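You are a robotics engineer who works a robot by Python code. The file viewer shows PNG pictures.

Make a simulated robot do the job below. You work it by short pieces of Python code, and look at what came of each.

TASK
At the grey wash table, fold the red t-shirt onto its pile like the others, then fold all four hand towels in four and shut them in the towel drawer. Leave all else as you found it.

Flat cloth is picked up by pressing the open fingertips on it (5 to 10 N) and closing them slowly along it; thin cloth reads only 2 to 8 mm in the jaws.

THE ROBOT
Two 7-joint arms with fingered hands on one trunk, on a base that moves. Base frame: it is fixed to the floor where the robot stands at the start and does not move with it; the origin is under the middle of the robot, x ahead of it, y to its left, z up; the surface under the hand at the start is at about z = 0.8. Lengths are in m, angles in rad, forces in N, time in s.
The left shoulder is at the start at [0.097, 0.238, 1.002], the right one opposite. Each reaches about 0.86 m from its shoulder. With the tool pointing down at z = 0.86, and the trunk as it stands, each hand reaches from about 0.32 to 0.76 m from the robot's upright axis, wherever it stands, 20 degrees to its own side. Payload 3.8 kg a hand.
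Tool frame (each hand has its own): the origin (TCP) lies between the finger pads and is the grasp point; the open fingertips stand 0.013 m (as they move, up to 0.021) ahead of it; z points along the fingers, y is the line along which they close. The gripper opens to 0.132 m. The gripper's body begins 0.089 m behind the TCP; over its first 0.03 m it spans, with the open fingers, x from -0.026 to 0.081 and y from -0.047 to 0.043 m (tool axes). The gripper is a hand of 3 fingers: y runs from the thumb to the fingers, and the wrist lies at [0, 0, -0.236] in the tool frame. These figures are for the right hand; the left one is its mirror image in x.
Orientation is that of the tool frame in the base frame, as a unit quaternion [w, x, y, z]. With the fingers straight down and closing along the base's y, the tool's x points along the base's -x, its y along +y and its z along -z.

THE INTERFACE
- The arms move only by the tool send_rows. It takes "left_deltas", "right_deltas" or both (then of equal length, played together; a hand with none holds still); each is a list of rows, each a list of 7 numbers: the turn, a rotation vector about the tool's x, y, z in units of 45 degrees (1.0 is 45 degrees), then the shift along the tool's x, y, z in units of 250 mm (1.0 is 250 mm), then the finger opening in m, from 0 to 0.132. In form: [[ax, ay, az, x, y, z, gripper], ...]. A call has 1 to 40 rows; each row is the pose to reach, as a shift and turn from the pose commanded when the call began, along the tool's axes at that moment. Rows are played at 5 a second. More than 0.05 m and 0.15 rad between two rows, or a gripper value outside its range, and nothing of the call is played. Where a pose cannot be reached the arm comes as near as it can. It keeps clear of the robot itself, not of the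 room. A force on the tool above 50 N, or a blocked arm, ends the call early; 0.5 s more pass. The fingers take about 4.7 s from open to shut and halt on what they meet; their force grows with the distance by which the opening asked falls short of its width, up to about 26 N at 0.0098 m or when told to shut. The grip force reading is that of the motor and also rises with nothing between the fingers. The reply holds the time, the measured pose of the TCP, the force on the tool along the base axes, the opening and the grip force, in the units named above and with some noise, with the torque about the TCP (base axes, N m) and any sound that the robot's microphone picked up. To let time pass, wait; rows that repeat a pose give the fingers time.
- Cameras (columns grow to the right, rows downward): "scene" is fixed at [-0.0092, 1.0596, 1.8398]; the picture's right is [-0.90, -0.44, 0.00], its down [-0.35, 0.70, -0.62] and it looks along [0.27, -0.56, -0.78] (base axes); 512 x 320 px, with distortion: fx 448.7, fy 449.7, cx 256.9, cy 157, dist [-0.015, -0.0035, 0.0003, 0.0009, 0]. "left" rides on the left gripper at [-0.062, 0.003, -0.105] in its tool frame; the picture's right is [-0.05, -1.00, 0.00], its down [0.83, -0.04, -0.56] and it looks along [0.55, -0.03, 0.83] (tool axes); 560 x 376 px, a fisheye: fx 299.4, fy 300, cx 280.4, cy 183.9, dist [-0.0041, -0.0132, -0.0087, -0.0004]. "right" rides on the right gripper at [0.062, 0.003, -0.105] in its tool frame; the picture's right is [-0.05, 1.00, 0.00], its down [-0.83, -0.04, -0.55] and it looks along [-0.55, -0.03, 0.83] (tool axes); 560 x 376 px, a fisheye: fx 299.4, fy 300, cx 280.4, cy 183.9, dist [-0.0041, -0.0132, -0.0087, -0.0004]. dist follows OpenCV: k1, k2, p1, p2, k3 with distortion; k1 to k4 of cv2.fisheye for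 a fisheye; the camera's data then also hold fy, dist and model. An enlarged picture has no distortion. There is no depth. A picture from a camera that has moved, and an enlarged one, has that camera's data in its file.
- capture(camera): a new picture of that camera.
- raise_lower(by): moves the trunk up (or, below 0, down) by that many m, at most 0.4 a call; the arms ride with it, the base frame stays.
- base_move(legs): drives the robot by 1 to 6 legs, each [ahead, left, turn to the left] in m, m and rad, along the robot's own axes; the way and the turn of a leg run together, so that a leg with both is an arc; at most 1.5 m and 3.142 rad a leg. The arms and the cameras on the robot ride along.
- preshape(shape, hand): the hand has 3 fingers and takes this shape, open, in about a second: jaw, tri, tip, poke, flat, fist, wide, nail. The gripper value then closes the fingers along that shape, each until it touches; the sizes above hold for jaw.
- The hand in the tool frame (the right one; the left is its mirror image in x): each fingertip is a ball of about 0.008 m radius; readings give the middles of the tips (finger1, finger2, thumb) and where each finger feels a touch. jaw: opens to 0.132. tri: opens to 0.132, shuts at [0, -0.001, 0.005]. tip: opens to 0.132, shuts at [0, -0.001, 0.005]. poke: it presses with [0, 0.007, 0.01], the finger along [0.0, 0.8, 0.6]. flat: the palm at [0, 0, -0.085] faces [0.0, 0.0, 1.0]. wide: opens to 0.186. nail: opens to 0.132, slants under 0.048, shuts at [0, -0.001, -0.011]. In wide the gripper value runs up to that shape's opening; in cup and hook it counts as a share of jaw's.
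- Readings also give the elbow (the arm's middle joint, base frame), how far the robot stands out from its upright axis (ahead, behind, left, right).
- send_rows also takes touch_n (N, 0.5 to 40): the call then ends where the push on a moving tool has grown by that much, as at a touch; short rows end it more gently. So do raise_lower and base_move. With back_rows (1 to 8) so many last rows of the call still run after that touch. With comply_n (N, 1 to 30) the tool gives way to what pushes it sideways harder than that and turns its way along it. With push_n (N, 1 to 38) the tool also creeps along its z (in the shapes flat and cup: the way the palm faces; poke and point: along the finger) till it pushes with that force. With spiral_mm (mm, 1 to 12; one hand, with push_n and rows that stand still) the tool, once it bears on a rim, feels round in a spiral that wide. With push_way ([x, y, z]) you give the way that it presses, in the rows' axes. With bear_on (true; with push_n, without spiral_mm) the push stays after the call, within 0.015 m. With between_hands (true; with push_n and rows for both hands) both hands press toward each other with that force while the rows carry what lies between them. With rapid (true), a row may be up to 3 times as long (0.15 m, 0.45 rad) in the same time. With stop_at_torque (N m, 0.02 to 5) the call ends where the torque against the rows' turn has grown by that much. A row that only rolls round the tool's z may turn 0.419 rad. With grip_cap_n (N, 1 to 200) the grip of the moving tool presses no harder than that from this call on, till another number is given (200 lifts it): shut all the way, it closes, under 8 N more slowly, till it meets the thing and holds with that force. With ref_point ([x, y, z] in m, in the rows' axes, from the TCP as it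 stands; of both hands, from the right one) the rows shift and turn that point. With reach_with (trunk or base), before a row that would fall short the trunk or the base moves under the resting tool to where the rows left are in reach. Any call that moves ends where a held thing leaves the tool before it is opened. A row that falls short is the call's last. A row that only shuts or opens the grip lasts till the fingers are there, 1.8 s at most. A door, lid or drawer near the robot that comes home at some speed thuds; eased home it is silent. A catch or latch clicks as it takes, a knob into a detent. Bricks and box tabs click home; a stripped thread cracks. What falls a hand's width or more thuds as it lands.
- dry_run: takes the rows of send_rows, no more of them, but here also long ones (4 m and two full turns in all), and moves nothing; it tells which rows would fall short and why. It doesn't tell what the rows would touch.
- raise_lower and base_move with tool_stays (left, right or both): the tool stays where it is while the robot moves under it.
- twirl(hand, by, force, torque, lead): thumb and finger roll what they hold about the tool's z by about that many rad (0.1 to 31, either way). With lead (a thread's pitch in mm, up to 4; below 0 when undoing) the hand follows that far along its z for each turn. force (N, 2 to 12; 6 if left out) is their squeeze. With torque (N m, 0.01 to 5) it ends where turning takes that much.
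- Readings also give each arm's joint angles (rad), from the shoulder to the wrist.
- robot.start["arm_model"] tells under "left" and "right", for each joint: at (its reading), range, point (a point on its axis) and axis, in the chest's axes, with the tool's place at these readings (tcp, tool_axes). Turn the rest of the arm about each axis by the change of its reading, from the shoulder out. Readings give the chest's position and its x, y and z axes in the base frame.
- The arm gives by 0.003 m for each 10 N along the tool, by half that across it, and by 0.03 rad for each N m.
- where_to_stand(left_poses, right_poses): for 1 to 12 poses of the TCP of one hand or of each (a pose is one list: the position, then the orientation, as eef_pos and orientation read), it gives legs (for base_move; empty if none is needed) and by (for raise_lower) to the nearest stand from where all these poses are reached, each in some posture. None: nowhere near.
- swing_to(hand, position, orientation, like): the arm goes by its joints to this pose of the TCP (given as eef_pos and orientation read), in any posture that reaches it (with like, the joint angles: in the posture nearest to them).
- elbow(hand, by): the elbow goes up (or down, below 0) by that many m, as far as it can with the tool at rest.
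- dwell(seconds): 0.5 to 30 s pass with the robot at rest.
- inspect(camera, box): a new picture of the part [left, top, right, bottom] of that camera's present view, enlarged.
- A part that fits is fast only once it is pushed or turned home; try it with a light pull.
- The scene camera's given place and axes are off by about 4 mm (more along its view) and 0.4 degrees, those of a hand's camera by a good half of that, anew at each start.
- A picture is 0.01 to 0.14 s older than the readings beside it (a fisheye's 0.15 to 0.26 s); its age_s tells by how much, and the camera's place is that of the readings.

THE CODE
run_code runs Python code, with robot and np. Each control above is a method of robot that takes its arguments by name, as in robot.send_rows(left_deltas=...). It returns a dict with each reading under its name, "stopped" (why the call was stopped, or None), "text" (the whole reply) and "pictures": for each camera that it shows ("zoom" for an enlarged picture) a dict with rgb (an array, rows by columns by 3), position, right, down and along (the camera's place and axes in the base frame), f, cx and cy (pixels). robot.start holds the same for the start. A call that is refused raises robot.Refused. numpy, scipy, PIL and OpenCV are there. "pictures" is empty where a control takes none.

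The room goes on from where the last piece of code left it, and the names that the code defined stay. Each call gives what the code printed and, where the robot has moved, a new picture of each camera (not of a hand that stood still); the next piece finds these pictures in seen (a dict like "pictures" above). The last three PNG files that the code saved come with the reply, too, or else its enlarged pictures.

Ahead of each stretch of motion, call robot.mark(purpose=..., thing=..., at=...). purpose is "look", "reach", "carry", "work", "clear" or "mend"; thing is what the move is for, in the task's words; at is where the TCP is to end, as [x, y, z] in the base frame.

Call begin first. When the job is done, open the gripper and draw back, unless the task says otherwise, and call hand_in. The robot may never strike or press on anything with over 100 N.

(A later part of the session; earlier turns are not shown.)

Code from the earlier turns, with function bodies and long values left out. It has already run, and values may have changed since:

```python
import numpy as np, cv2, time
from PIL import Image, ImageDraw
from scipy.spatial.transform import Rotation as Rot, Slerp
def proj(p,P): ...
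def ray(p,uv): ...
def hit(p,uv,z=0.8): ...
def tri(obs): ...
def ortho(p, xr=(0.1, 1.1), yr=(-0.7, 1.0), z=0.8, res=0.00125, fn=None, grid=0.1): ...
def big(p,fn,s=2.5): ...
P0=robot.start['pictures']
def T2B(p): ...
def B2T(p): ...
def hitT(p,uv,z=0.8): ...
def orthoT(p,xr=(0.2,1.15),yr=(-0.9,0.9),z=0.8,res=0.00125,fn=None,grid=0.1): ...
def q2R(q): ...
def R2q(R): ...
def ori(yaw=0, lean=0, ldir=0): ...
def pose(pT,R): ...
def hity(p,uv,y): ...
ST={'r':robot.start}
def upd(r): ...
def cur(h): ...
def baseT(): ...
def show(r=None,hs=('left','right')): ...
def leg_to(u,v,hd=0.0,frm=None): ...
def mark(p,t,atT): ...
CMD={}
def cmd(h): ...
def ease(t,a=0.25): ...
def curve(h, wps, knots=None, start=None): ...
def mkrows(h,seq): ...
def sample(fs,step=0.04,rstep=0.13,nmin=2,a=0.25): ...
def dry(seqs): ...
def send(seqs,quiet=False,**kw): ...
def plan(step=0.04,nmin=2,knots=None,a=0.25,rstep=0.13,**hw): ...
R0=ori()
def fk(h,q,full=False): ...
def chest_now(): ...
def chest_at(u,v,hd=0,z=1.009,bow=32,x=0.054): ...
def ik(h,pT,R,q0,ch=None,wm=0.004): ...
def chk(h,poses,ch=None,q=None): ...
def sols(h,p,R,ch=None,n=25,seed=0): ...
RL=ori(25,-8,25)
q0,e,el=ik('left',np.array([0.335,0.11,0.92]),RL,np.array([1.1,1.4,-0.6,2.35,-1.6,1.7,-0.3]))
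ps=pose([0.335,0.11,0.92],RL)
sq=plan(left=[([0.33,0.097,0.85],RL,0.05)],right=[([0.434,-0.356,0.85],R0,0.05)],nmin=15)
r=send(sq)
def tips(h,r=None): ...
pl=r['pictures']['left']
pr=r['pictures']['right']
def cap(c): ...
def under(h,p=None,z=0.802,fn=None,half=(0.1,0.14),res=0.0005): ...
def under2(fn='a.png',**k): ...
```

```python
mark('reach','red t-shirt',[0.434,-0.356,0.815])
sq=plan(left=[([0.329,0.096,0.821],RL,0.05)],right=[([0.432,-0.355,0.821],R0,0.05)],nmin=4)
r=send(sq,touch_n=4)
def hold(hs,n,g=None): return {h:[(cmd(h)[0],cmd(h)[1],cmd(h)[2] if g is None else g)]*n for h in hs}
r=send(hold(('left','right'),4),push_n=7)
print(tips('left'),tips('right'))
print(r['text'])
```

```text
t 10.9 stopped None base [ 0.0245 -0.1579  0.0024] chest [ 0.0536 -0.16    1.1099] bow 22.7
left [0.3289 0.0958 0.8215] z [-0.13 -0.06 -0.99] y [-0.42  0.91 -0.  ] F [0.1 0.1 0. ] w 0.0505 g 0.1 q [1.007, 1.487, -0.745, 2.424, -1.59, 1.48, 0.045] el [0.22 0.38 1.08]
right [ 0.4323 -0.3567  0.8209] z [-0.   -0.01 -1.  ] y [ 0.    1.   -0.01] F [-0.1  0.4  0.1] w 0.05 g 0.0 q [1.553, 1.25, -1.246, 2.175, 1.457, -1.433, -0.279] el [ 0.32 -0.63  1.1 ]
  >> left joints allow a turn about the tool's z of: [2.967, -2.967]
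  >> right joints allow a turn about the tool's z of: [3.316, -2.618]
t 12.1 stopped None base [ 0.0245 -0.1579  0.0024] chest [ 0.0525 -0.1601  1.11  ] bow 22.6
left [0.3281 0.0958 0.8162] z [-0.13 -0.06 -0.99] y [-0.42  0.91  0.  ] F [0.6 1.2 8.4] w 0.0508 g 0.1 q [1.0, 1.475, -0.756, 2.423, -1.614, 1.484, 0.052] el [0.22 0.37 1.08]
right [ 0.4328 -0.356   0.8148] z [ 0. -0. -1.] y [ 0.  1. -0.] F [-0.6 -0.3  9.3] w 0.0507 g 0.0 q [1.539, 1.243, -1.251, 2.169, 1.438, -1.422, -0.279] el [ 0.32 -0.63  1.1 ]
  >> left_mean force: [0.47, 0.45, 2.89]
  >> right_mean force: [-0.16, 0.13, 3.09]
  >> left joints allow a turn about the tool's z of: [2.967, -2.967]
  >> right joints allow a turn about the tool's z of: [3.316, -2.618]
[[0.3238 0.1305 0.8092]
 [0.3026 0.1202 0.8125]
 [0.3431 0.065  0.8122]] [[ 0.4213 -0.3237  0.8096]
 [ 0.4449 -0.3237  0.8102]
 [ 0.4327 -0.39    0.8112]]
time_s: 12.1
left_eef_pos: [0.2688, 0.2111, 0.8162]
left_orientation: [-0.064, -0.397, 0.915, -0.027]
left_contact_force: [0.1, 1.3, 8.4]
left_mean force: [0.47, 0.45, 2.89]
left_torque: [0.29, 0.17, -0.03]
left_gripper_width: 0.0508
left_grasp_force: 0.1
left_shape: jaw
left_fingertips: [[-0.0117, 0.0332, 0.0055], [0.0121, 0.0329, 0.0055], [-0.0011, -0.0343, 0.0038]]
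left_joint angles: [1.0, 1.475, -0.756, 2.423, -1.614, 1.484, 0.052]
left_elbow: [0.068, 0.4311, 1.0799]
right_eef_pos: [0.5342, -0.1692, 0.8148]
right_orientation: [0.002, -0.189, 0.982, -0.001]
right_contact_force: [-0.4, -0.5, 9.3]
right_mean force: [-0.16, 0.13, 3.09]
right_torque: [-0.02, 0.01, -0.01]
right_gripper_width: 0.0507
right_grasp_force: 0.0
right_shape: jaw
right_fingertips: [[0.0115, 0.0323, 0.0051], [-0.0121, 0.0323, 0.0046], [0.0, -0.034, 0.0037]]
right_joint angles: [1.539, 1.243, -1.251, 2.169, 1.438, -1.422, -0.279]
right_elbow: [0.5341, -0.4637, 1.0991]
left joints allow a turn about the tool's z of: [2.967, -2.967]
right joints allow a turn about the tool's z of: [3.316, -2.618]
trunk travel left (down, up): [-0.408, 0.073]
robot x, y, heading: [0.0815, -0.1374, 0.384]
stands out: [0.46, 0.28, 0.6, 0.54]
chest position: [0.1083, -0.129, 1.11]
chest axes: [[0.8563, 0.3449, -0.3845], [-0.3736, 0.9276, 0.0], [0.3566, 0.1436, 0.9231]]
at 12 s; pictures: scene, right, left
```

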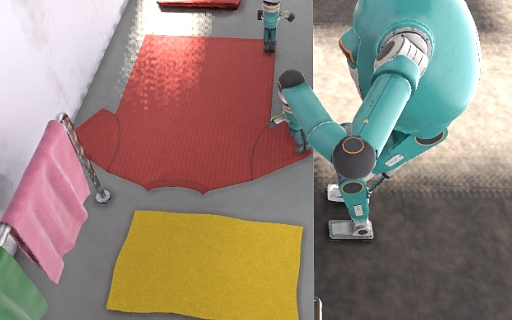

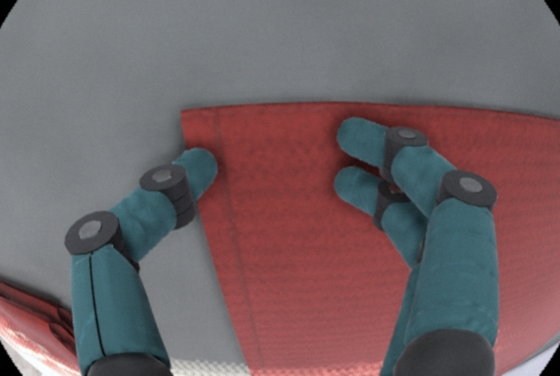

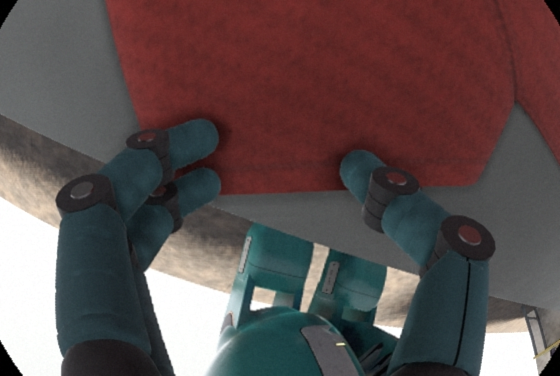

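```python
pl,Rl,_=cmd('left');pr,Rr,_=cmd('right')
RL2=ori(25,-4.5,25)*Rot.from_rotvec([np.radians(-1.8),0,0])
n=12;gs=np.r_[0.05,0.05,np.linspace(0.05,0,n+1)[1:],0,0,0]
sq={'left':[(pl+[0,0,-0.0005],Slerp([0,1],Rot.concatenate([Rl,RL2]))(min(1,(i+1)/2)),g) for i,g in enumerate(gs)],
    'right':[(pr+[0,(0.05-g)/2*0.9,0],Rr,g) for g in gs]}
print(dry(sq))
mark('work','red t-shirt',[0.433,-0.334,0.815])
r=send(sq,push_n=7)
print(r['left_torque'],r['right_torque']);print(tips('left'),tips('right'))
```

```text
every row is in reach
t 16.0 stopped None base [ 0.0245 -0.1579  0.0024] chest [ 0.0527 -0.16    1.1098] bow 22.6
left [0.3283 0.0956 0.8134] z [-0.08 -0.01 -1.  ] y [-0.42  0.91  0.02] F [0.  1.1 8.1] w 0.0032 g 25.7 q [1.012, 1.452, -0.773, 2.461, -1.688, 1.518, 0.117] el [0.23 0.37 1.07]
right [ 0.4321 -0.3341  0.8105] z [ 0. -0. -1.] y [ 0.  1. -0.] F [0.2 0.9 6. ] w 0.0018 g 25.4 q [1.552, 1.171, -1.258, 2.155, 1.421, -1.443, -0.225] el [ 0.34 -0.61  1.09]
  >> left_mean force: [-0.29, 0.99, 8.03]
  >> right_mean force: [-0.01, 0.5, 5.7]
  >> left joints allow a turn about the tool's z of: [3.142, -2.967]
  >> right joints allow a turn about the tool's z of: [3.316, -2.793]
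[0.03, 0.02, 0.0] [-0.13, 0.01, 0.0]
[[0.3382 0.1028 0.8105]
 [0.3162 0.0923 0.8123]
 [0.3285 0.0943 0.8148]] [[ 0.4201 -0.3326  0.8081]
 [ 0.4442 -0.3338  0.8094]
 [ 0.4323 -0.3328  0.8116]]
at 16 s; pictures: scene, right, left
```

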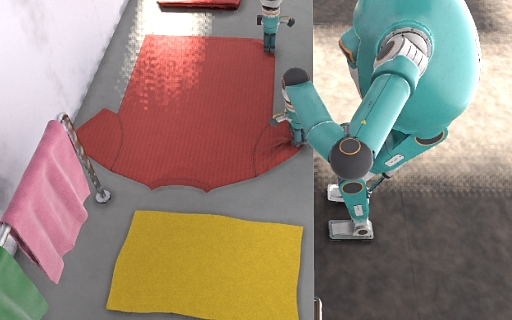

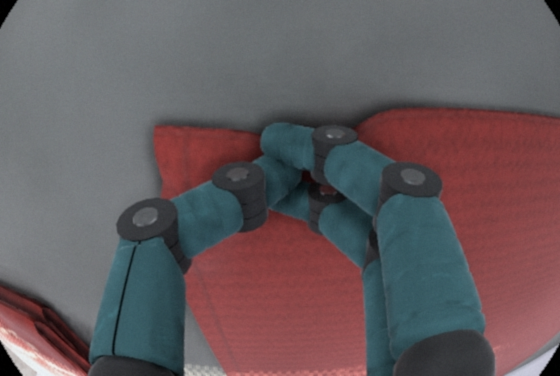

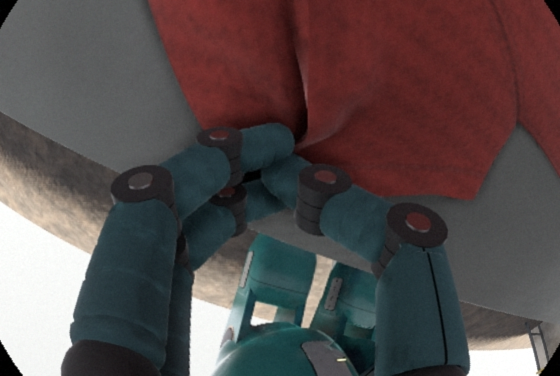

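```python
def zoom(c,box): return robot.inspect(camera=c,box=box)['pictures']['zoom']
a=zoom('left',[200,70,380,250]);b=zoom('right',[200,70,380,250])
Image.fromarray(np.hstack([a['rgb'],b['rgb']])).save('a.png')
under2('b.png')
big(zoom('scene',[230,30,330,180]),'c.png',2.5)
print(ST['r']['left_fingertips'],ST['r']['right_fingertips'])
```

```text
[[-0.0122, 0.0022, 0.002], [0.0123, 0.0021, 0.0021], [0.0005, -0.0012, -0.0014]] [[0.012, 0.0015, 0.0024], [-0.0121, 0.0003, 0.0011], [-0.0002, 0.0013, -0.0011]]
at 17 s; pictures: a.png, b.png, c.png
```

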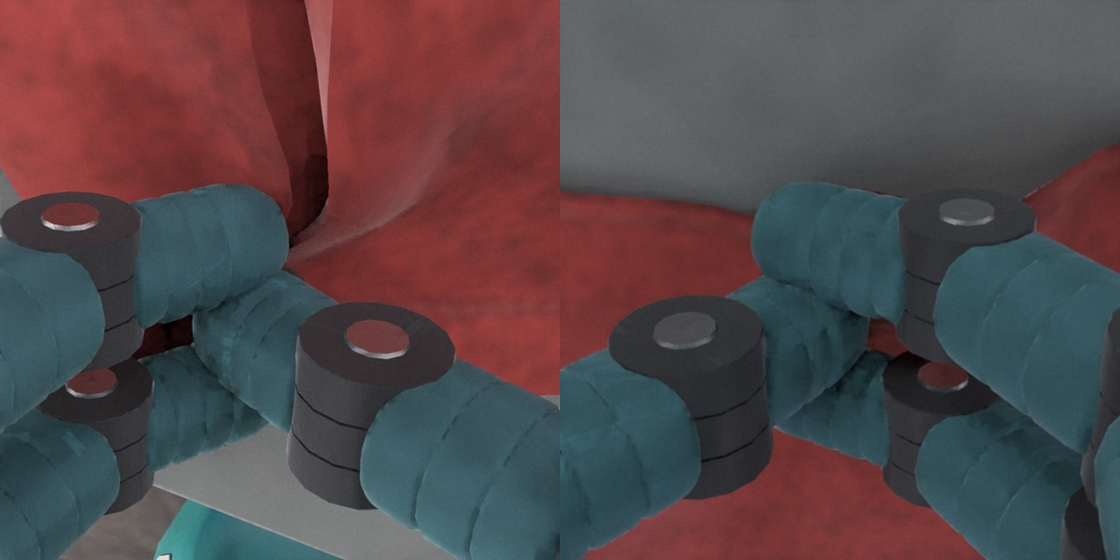

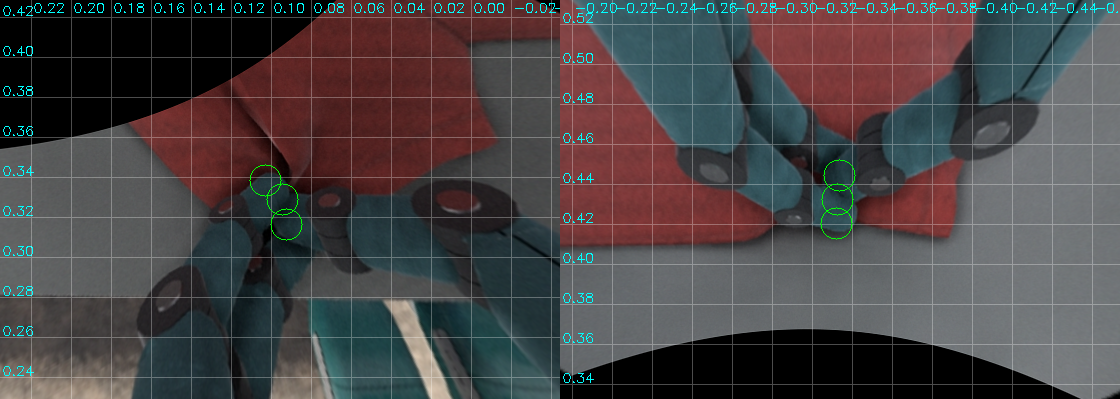

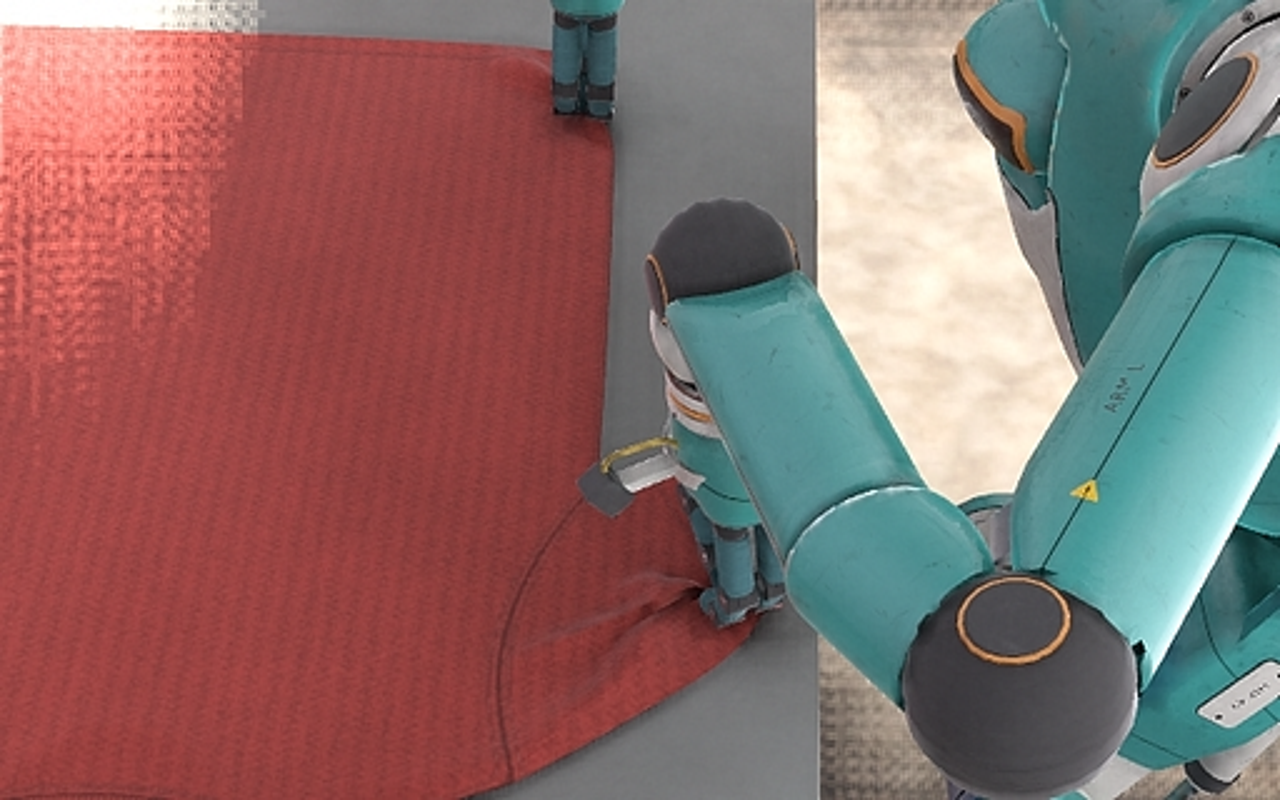

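```python
def arc(p0,p1,hf=0.8):
    p0=np.array(p0,float);p1=np.array(p1,float);r=np.linalg.norm((p1-p0)[:2])/2
    return lambda s:p0+(p1-p0)*(1-np.cos(np.pi*s))/2+np.array([0,0,hf*r*np.sin(np.pi*s)])
def arcf(h,p1,R1,hf=0.8,rk=None):
    p0,Ra,g=cmd(h);A=arc(p0,p1,hf)
    sl=Slerp([0,1],Rot.concatenate([Ra,R1])) if rk is None else Slerp([0]+[k for k,_ in rk]+[1],Rot.concatenate([Ra]+[x for _,x in rk]+[R1]))
    return lambda s:(A(s),sl(float(np.clip(s,0,1))),g)
def part(f,a,b): return lambda s:f(a+(b-a)*s)
FL=arcf('left',[0.708,0.096,0.822],ori(-15,33),0.78,rk=[(0.15,ori(20,-8,20)),(0.5,ori(5,0))])
FR=arcf('right',[0.606,-0.334,0.820],R0,0.8)
print(dry(sample({'left':FL,'right':FR},step=0.03)))
mark('work','red t-shirt',[0.708,0.096,0.822])
r=send(sample({'left':part(FL,0,0.3),'right':part(FR,0,0.3)},step=0.025))
big(zoom('scene',[200,20,330,190]),'c.png',2.5)
```

```text
every row is in reach
t 17.8 stopped stopped in row 5 (right hand): the held thing left the tool; the commanded pose is now the measured one base [ 0.0245 -0.1579  0.0024] chest [ 0.0536 -0.1599  1.1097] bow 22.7
left [0.3466 0.0954 0.8742] z [-0.13 -0.04 -0.99] y [-0.34  0.94  0.01] F [ 0.2 -0.3 -0.2] w 0.0 g 25.7 q [1.14, 1.484, -0.674, 2.386, -1.435, 1.611, -0.03] el [0.24 0.37 1.1 ]
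right [ 0.4405 -0.3343  0.8389] z [-0. -0. -1.] y [ 0.  1. -0.] F [-0.3 -0.1 -0.4] w 0.0 g 23.7 q [1.6, 1.185, -1.22, 2.142, 1.492, -1.487, -0.246] el [ 0.34 -0.61  1.1 ]
  >> left joints allow a turn about the tool's z of: [2.967, -2.967]
  >> right joints allow a turn about the tool's z of: [3.142, -2.618]
  >> stopped in row 5 (right hand): the held thing left the tool; the commanded pose is now the measured one
at 18 s; pictures: scene, right, left, c.png
```

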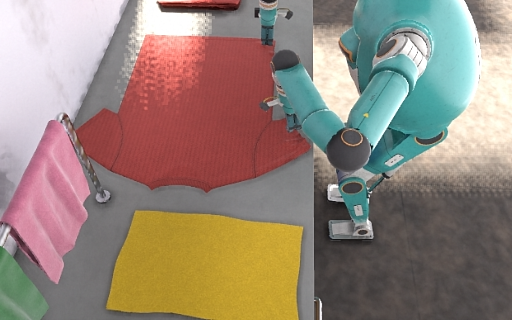

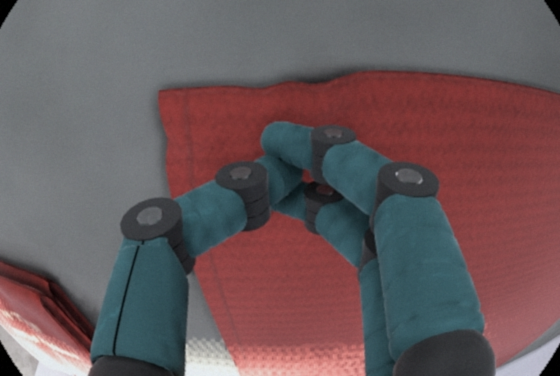

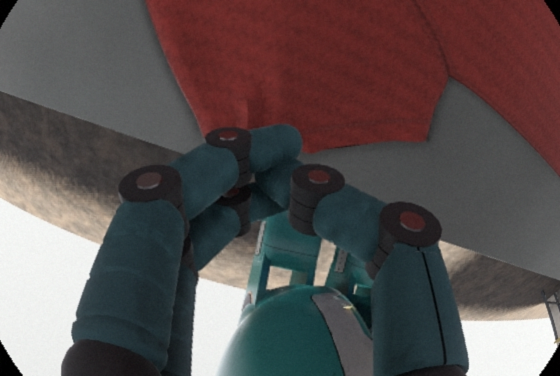

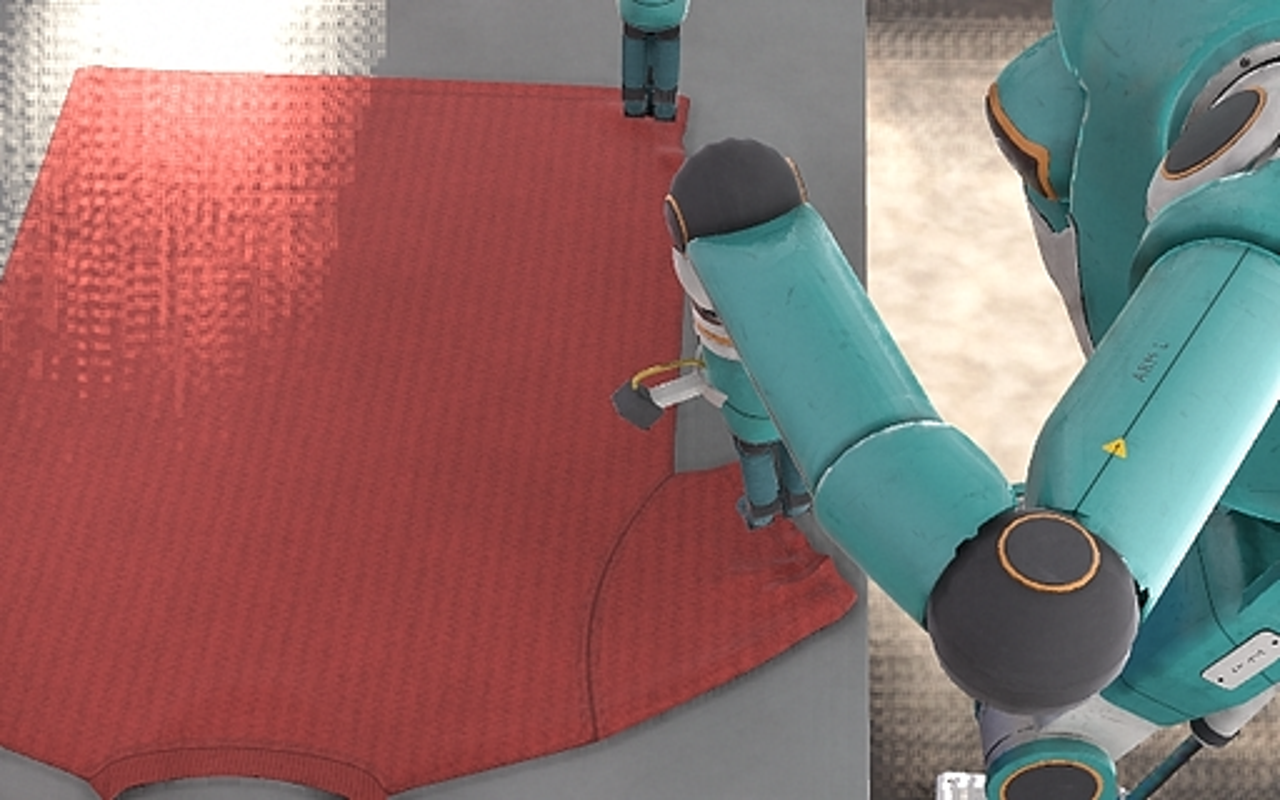

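```python
mark('mend','red t-shirt',[0.44,-0.33,0.815])
RL2=ori(28,-3,28)*Rot.from_rotvec([np.radians(-1.2),0,0])
sq=plan(left=[([0.347,0.090,0.85],RL2,0.07),([0.347,0.088,0.822],RL2,0.085)],right=[([0.442,-0.332,0.838],R0,0.07),([0.442,-0.332,0.821],R0,0.085)],nmin=16,knots=[0.7,1])
print(dry(sq));r=send(sq)
under2('a.png')
```

```text
every row is in reach
t 21.4 stopped None base [ 0.0245 -0.1579  0.0024] chest [ 0.0535 -0.1599  1.1097] bow 22.7
left [0.3469 0.088  0.8221] z [-0.06 -0.01 -1.  ] y [-0.47  0.88  0.02] F [ 0.3 -0.   0.2] w 0.0843 g 0.0 q [1.063, 1.403, -0.766, 2.428, -1.684, 1.567, 0.178] el [0.24 0.36 1.07]
right [ 0.4416 -0.3321  0.8212] z [-0. -0. -1.] y [ 0.  1. -0.] F [-0.2  0.3 -0.2] w 0.0829 g 0.0 q [1.571, 1.164, -1.237, 2.126, 1.449, -1.466, -0.246] el [ 0.34 -0.61  1.09]
  >> left joints allow a turn about the tool's z of: [3.142, -2.793]
  >> right joints allow a turn about the tool's z of: [3.316, -2.618]
at 21 s; pictures: scene, right, left, a.png
```

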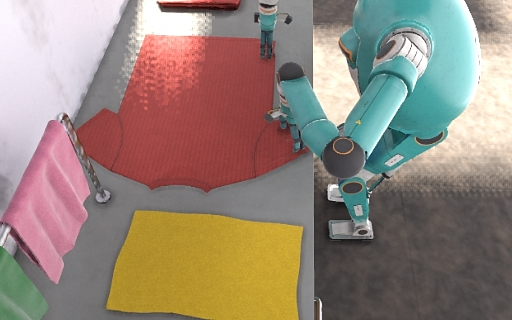

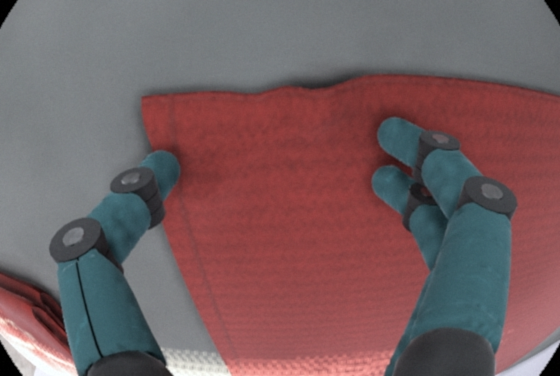

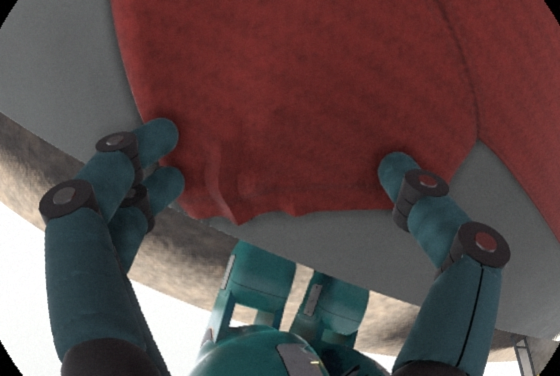

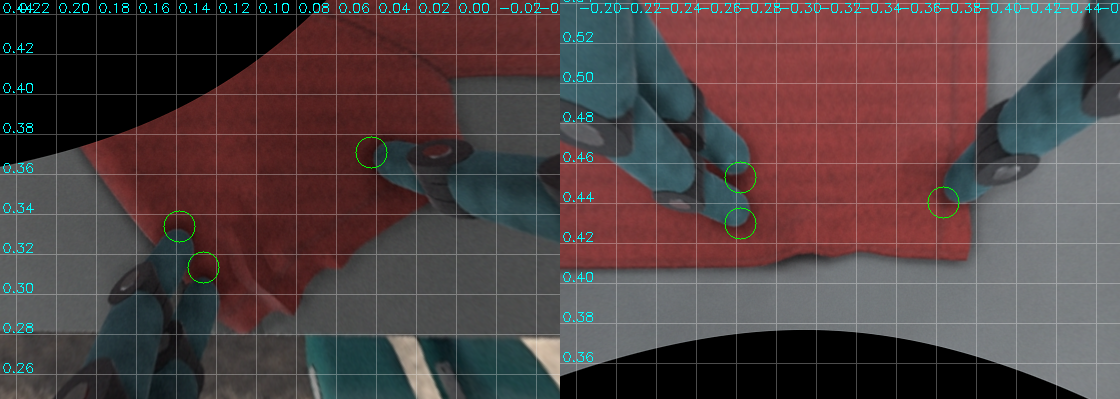

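```python
def grips(fn='a.png',box=[170,60,410,260]):
    Image.fromarray(np.hstack([zoom('left',box)['rgb'],zoom('right',box)['rgb']])).save(fn)
def closing(hs,g0,g1,n,pre=0,post=0):
    gs=np.r_[[g0]*pre,np.linspace(g0,g1,n+1)[1:],[g1]*post]
    return {h:[(cmd(h)[0],cmd(h)[1],float(g)) for g in gs] for h in hs}
B=('left','right')
mark('mend','red t-shirt',[0.44,-0.33,0.815])
r=send(closing(B,0.085,0.035,13,pre=5),push_n=7)
print(r['left_torque'],r['right_torque']);print(tips('left'),tips('right'));grips()
```

```text
t 32.7 stopped None base [ 0.0245 -0.1579  0.0024] chest [ 0.0525 -0.16    1.11  ] bow 22.6
left [0.3466 0.0877 0.8142] z [-0.05 -0.   -1.  ] y [-0.47  0.88  0.02] F [ 0.4 -0.1 10. ] w 0.0236 g 1.2 q [1.047, 1.391, -0.778, 2.426, -1.723, 1.562, 0.182] el [0.24 0.36 1.06]
right [ 0.4419 -0.3318  0.8133] z [ 0.01  0.   -1.  ] y [-0.  1.  0.] F [-0.7  1.4 11.6] w 0.0191 g 0.9 q [1.55, 1.159, -1.239, 2.122, 1.426, -1.45, -0.25] el [ 0.34 -0.61  1.09]
  >> left_mean force: [0.95, -0.67, 6.43]
  >> right_mean force: [-0.71, 1.05, 6.62]
  >> left joints allow a turn about the tool's z of: [3.142, -2.793]
  >> right joints allow a turn about the tool's z of: [3.316, -2.618]
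[0.05, -0.02, -0.01] [-0.04, 0.03, 0.0]
[[0.3492 0.1075 0.8104]
 [0.3282 0.0973 0.8105]
 [0.3544 0.0739 0.8116]] [[ 0.4303 -0.317   0.8098]
 [ 0.4539 -0.3167  0.81  ]
 [ 0.4415 -0.3465  0.8097]]
at 33 s; pictures: scene, right, left, a.png
```

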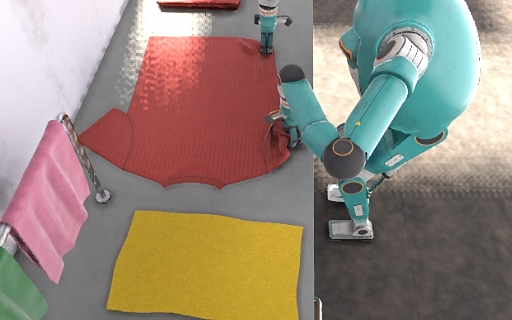

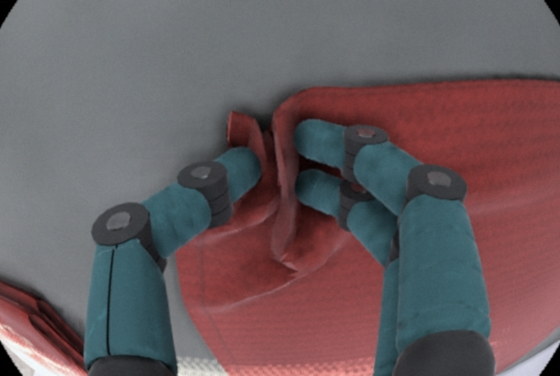

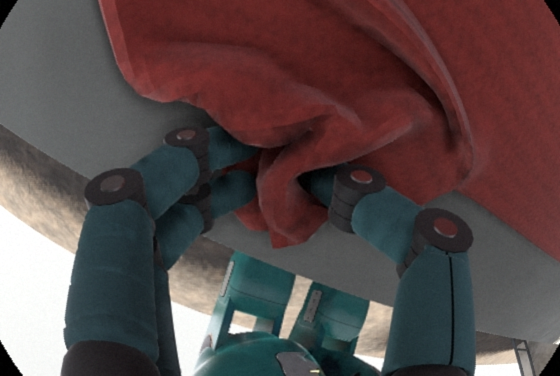

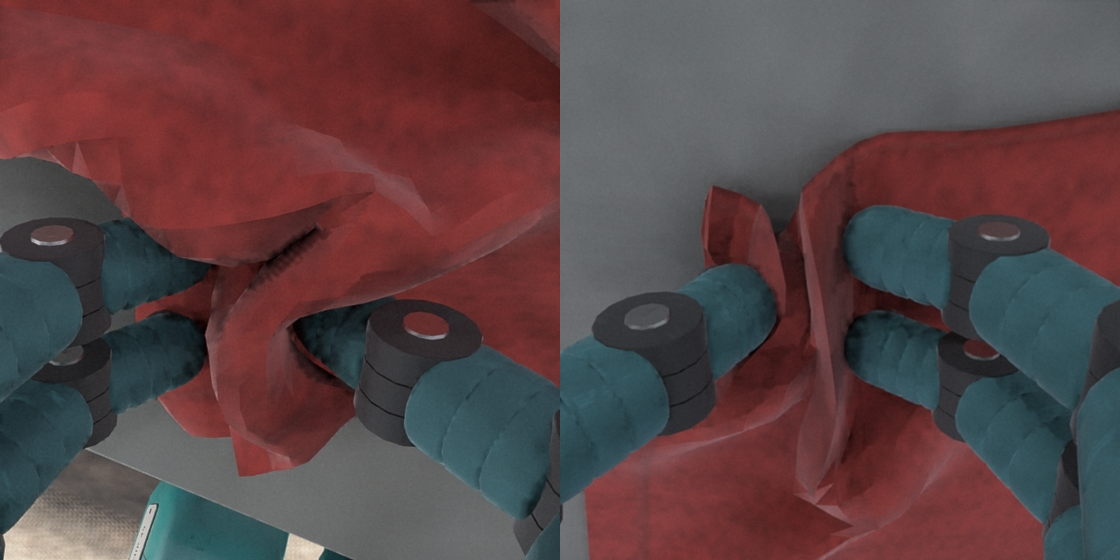

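```python
zs=zoom('scene',[60,20,330,200]);big(zs,'a.png',3)
orthoT(zs,xr=(0.25,1.1),yr=(-0.5,0.4),res=0.001,fn='b.png',grid=0.05)
print(ST['r']['text'])
```

```text
time_s: 32.7
left_eef_pos: [0.289, 0.2105, 0.8142]
left_orientation: [-0.026, -0.422, 0.906, 0.0]
left_contact_force: [0.4, 0.0, 10.0]
left_mean force: [0.95, -0.67, 6.43]
left_torque: [0.05, -0.02, -0.01]
left_gripper_width: 0.0236
left_grasp_force: 1.2
left_shape: jaw
left_fingertips: [[-0.0118, 0.0161, 0.0036], [0.0115, 0.017, 0.0046], [-0.0005, -0.0159, 0.0022]]
left_joint angles: [1.047, 1.391, -0.778, 2.426, -1.723, 1.562, 0.182]
left_elbow: [0.089, 0.427, 1.0619]
right_eef_pos: [0.5337, -0.1434, 0.8133]
right_orientation: [0.003, -0.19, 0.982, 0.001]
right_contact_force: [-1.2, 1.0, 11.6]
right_mean force: [-0.71, 1.05, 6.62]
right_torque: [-0.04, 0.03, 0.0]
right_gripper_width: 0.0191
right_grasp_force: 0.9
right_shape: jaw
right_fingertips: [[0.0116, 0.0148, 0.0034], [-0.012, 0.0151, 0.0034], [0.0005, -0.0147, 0.0036]]
right_joint angles: [1.55, 1.159, -1.239, 2.122, 1.426, -1.45, -0.25]
right_elbow: [0.5431, -0.44, 1.088]
left joints allow a turn about the tool's z of: [3.142, -2.793]
right joints allow a turn about the tool's z of: [3.316, -2.618]
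trunk travel left (down, up): [-0.408, 0.073]
robot x, y, heading: [0.0815, -0.1374, 0.384]
stands out: [0.46, 0.28, 0.59, 0.52]
chest position: [0.1083, -0.1289, 1.11]
chest axes: [[0.8563, 0.3449, -0.3845], [-0.3736, 0.9276, 0.0], [0.3567, 0.1437, 0.9231]]
at 33 s; pictures: a.png, b.png
```

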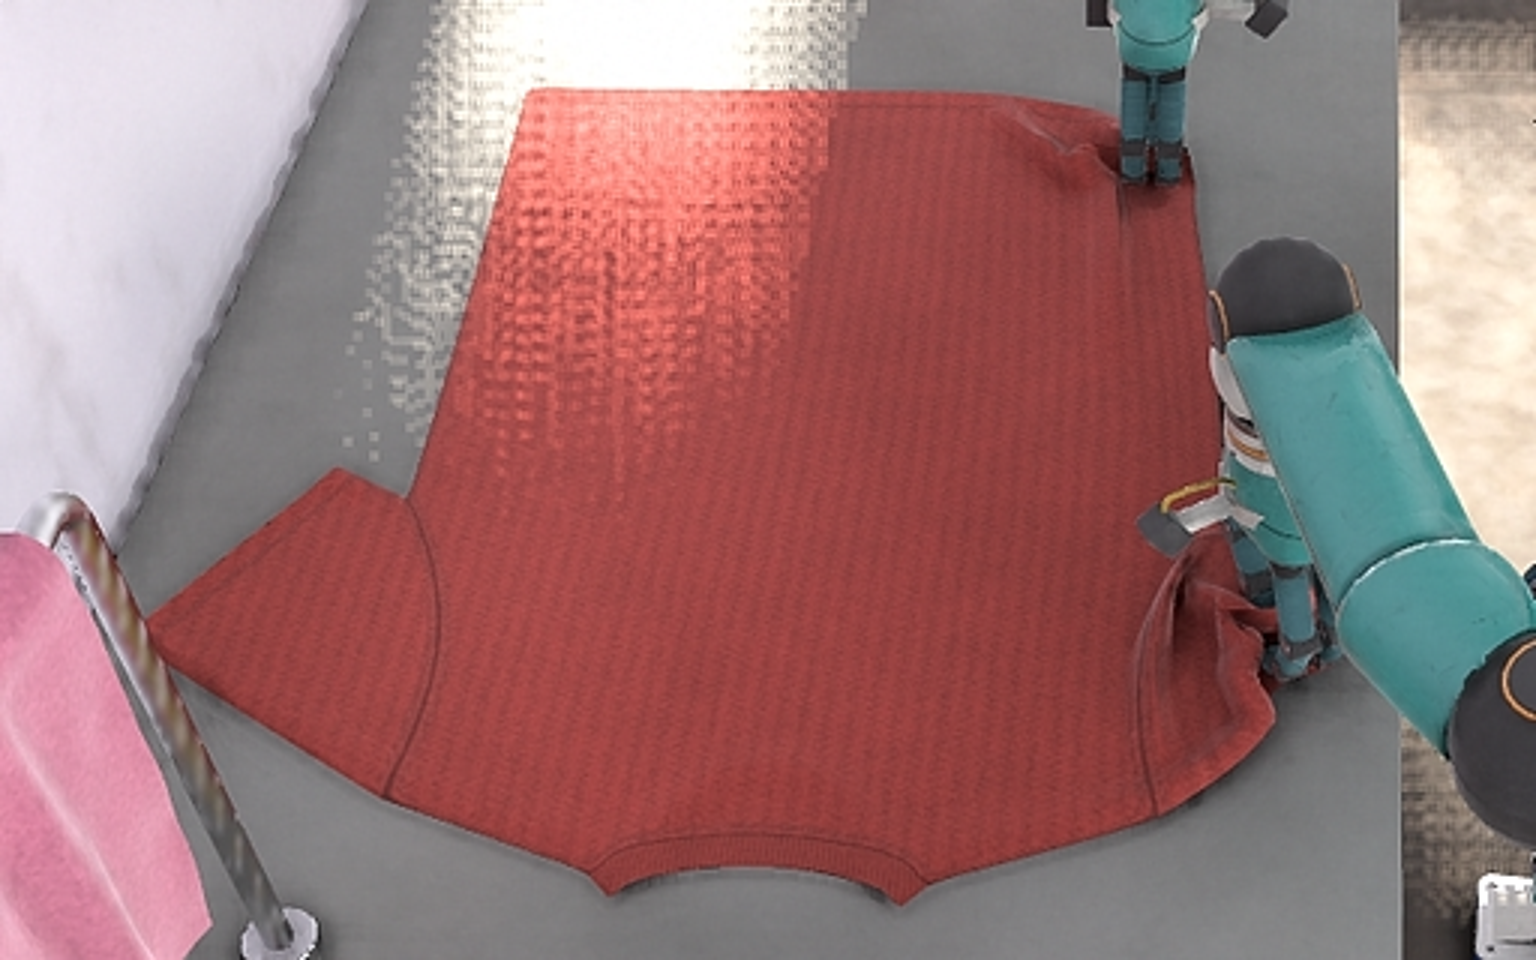

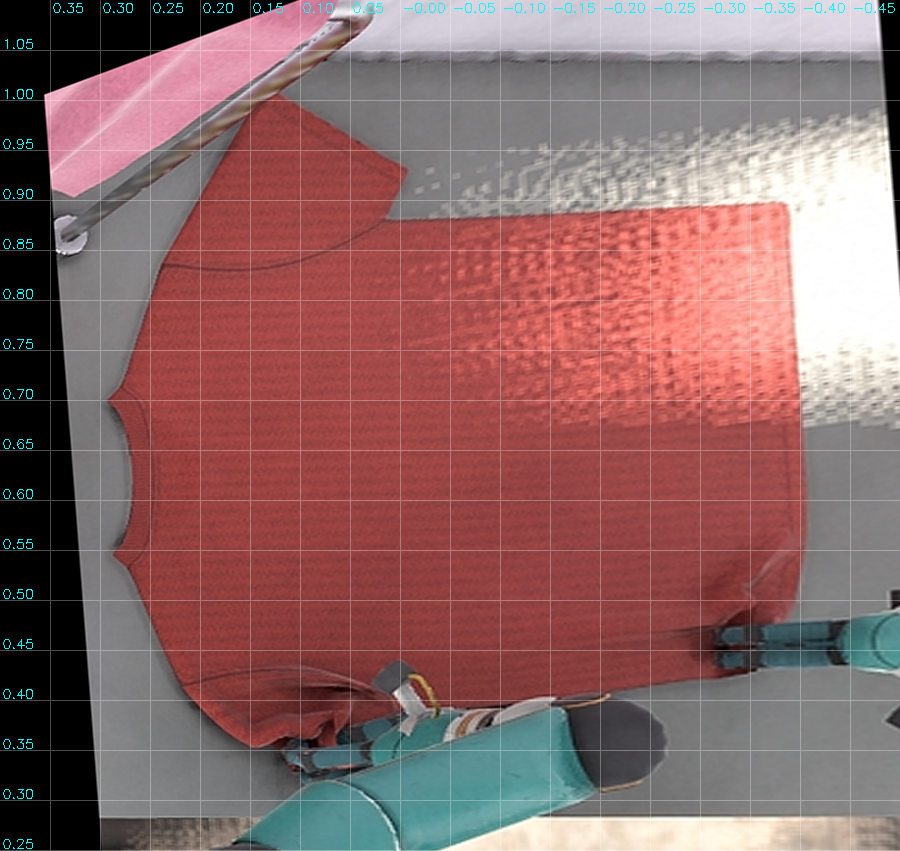

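```python
r=send(closing(B,0.0,0.0,1,post=2),push_n=6,grip_cap_n=12)
print(r['left_fingertips'],r['right_fingertips']);grips()
```

```text
t 34.2 stopped None base [ 0.0245 -0.1579  0.0024] chest [ 0.053  -0.1598  1.1099] bow 22.6
left [0.3468 0.0874 0.8135] z [-0.05 -0.   -1.  ] y [-0.47  0.88  0.02] F [ 0.7 -1.2  5.8] w 0.0145 g 12.1 q [1.047, 1.388, -0.78, 2.426, -1.724, 1.564, 0.183] el [0.24 0.36 1.06]
right [ 0.442  -0.3311  0.8133] z [ 0.  0. -1.] y [-0.  1.  0.] F [-0.5  2.8  6.6] w 0.0126 g 11.5 q [1.55, 1.157, -1.237, 2.122, 1.428, -1.45, -0.25] el [ 0.34 -0.61  1.09]
  >> left_mean force: [0.89, -0.78, 3.91]
  >> right_mean force: [-1.01, 2.35, 5.08]
  >> left joints allow a turn about the tool's z of: [3.142, -2.793]
  >> right joints allow a turn about the tool's z of: [3.316, -2.618]
[[-0.0117, 0.0096, 0.0028], [0.0117, 0.0112, 0.0032], [-0.0004, -0.01, 0.0012]] [[0.0113, 0.011, 0.0044], [-0.0123, 0.0109, 0.0038], [-0.0006, -0.0095, 0.0011]]
at 34 s; pictures: scene, right, left, a.png
```

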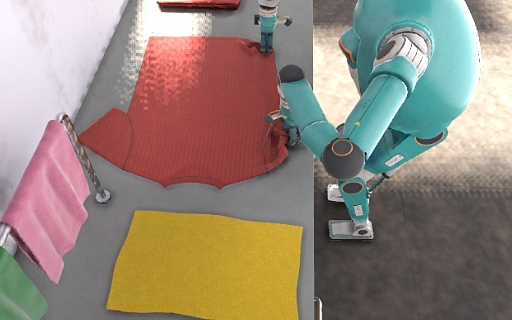

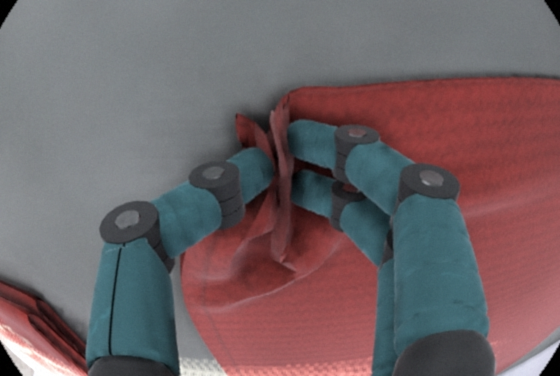

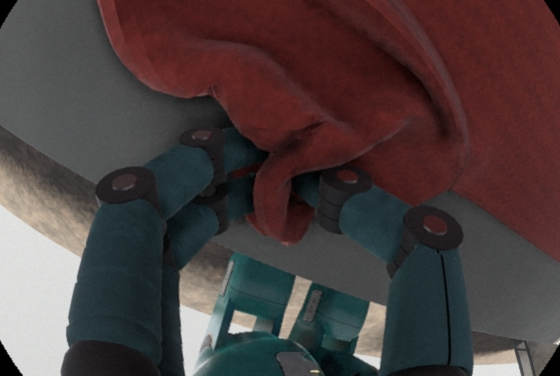

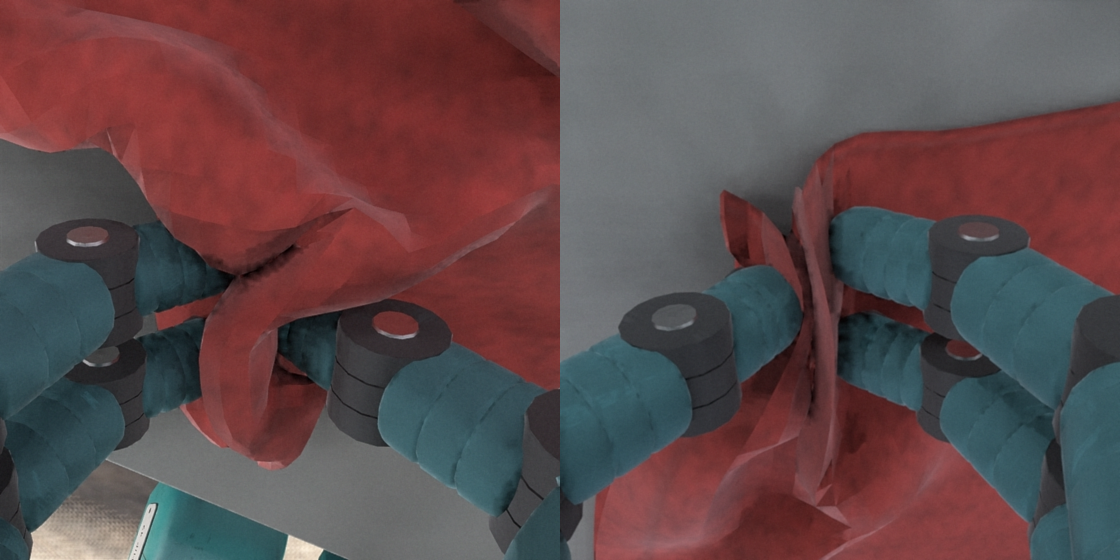

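```python
FL=arcf('left',[0.652,0.075,0.825],ori(-15,22),0.9,rk=[(0.15,ori(24,-8,24)),(0.5,ori(5,0))])
FR=arcf('right',[0.570,-0.322,0.822],R0,0.9)
print(dry(sample({'left':FL,'right':FR},step=0.03)))
mark('work','red t-shirt',[0.652,0.075,0.825])
r=send(sample({'left':part(FL,0,0.55),'right':part(FR,0,0.55)},step=0.025))
def sview(box=[60,20,330,200],xr=(0.25,1.1),yr=(-0.5,0.4),z=0.803,s=2.5):
    global zs
    zs=zoom('scene',box);big(zs,'a.png',s);orthoT(zs,xr=xr,yr=yr,z=z,res=0.001,fn='b.png',grid=0.05)
sview()
```

```text
every row is in reach
t 37.7 stopped None base [ 0.0245 -0.1579  0.0024] chest [ 0.0532 -0.1598  1.1103] bow 22.6
left [0.523  0.0808 0.9533] z [ 0.04 -0.   -1.  ] y [-0.05  1.   -0.  ] F [ 0.  -0.4  0. ] w 0.0058 g 11.8 q [1.585, 1.227, -0.846, 1.84, -1.543, 1.787, -0.546] el [0.33 0.3  1.12]
right [ 0.5163 -0.3262  0.8726] z [ 0. -0. -1.] y [ 0.  1. -0.] F [-0.3  1.  -0.3] w 0.0099 g 12.3 q [1.681, 1.084, -1.175, 1.841, 1.557, -1.564, -0.436] el [ 0.36 -0.58  1.11]
  >> left joints allow a turn about the tool's z of: [2.443, -3.491]
  >> right joints allow a turn about the tool's z of: [3.316, -2.443]
at 38 s; pictures: scene, right, left, a.png, b.png
```

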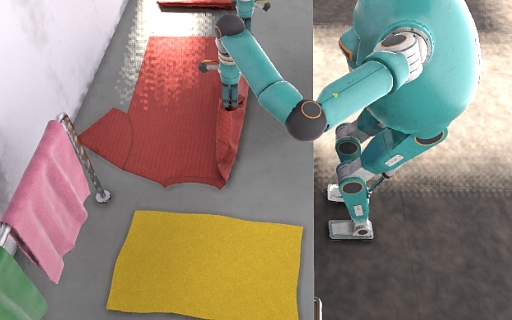

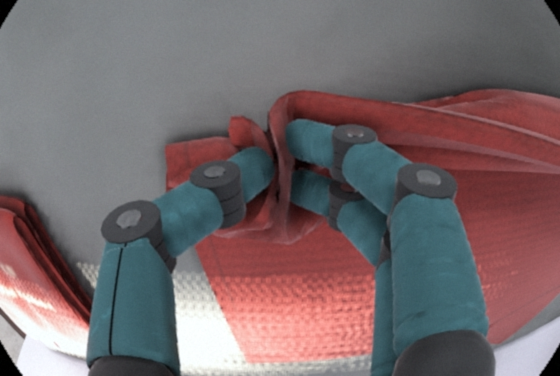

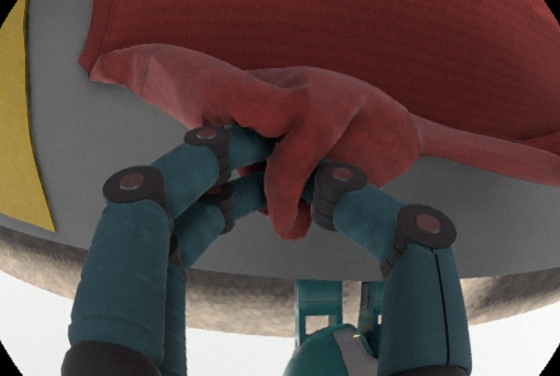

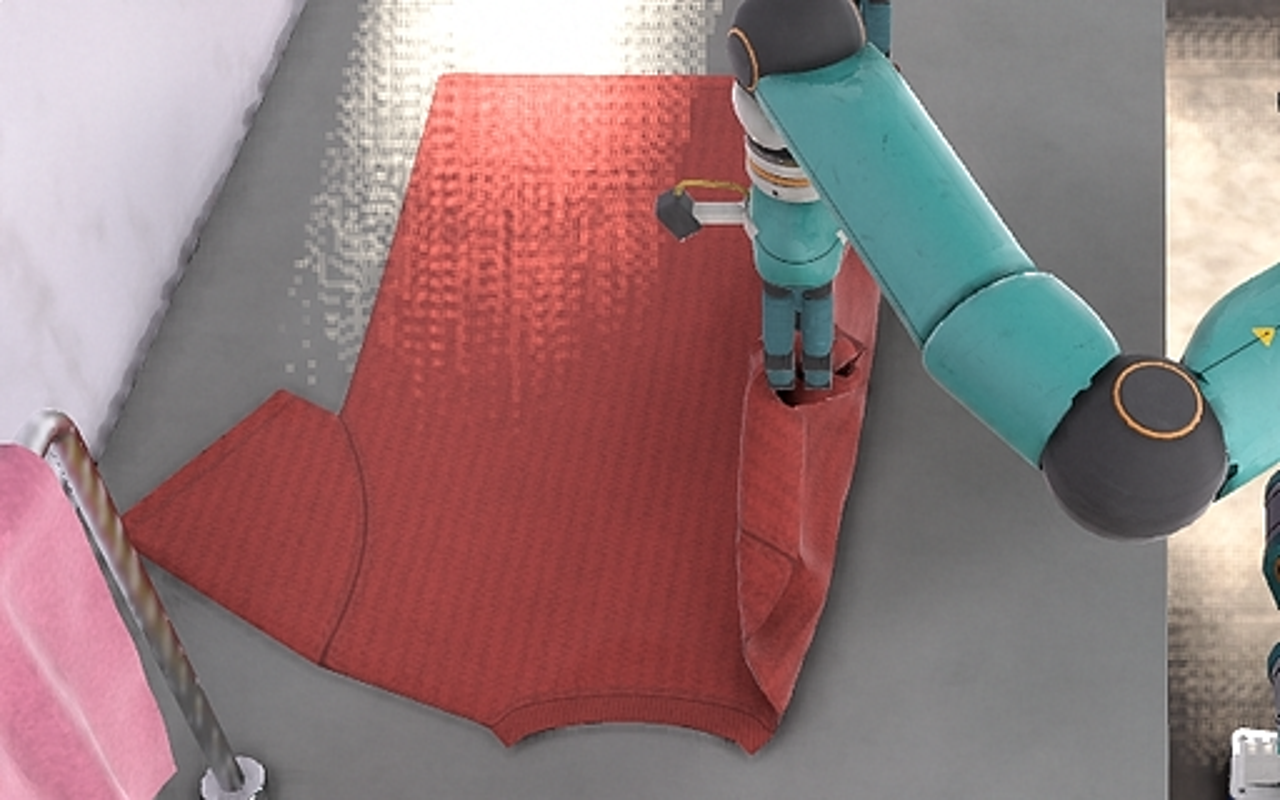

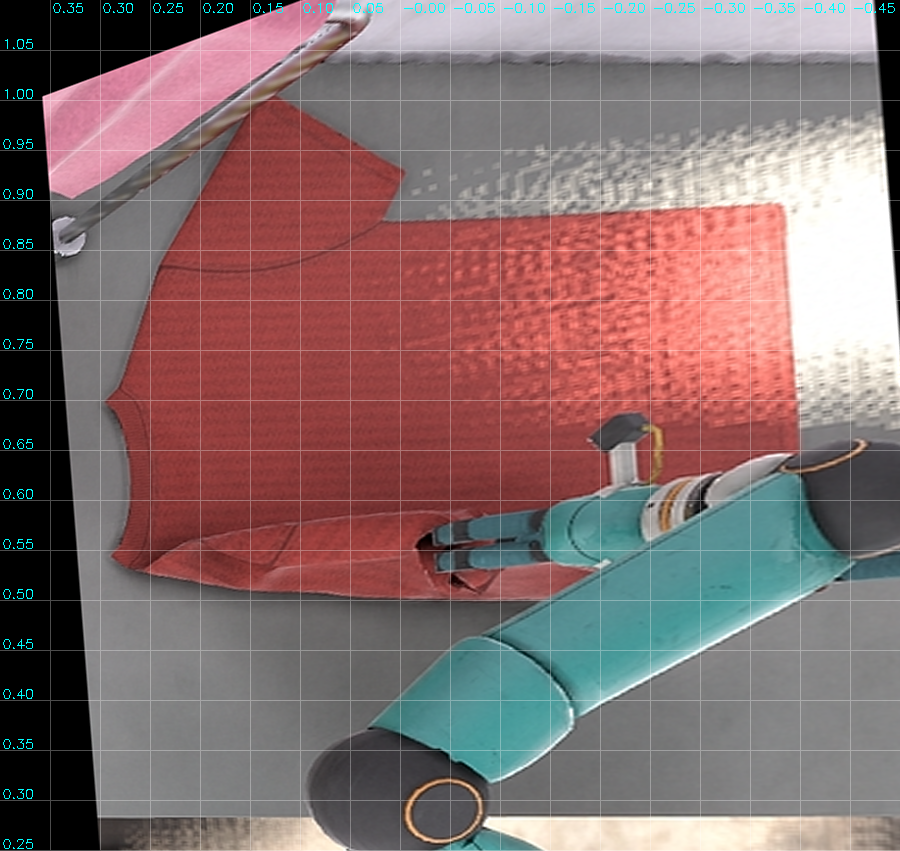

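```python
print(hitT(seen['right'],[[166,143],[200,238]],0.808))
sq=plan(left=[([0.495,0.102,0.905],ori(5,0),None)],right=[([0.516,-0.312,0.862],None,None)],step=0.02)
r=send(sq);sview()
```

```text
[[ 0.5319 -0.4029  0.808 ]
 [ 0.6177 -0.397   0.808 ]]
t 43.0 stopped None base [ 0.0245 -0.1579  0.0024] chest [ 0.0532 -0.1598  1.1102] bow 22.6
left [0.4945 0.1019 0.9024] z [-0.01 -0.   -1.  ] y [-0.08  1.   -0.  ] F [ 0.2 -0.6 -0.1] w 0.0058 g 12.2 q [1.442, 1.302, -0.853, 1.934, -1.557, 1.695, -0.527] el [0.3  0.33 1.1 ]
right [ 0.5165 -0.313   0.8587] z [ 0. -0. -1.] y [ 0.  1. -0.] F [0.2 0.8 0.1] w 0.0099 g 11.7 q [1.67, 1.04, -1.189, 1.827, 1.529, -1.55, -0.412] el [ 0.37 -0.57  1.1 ]
  >> left joints allow a turn about the tool's z of: [2.443, -3.491]
  >> right joints allow a turn about the tool's z of: [3.316, -2.443]
at 43 s; pictures: scene, right, left, a.png, b.png
```

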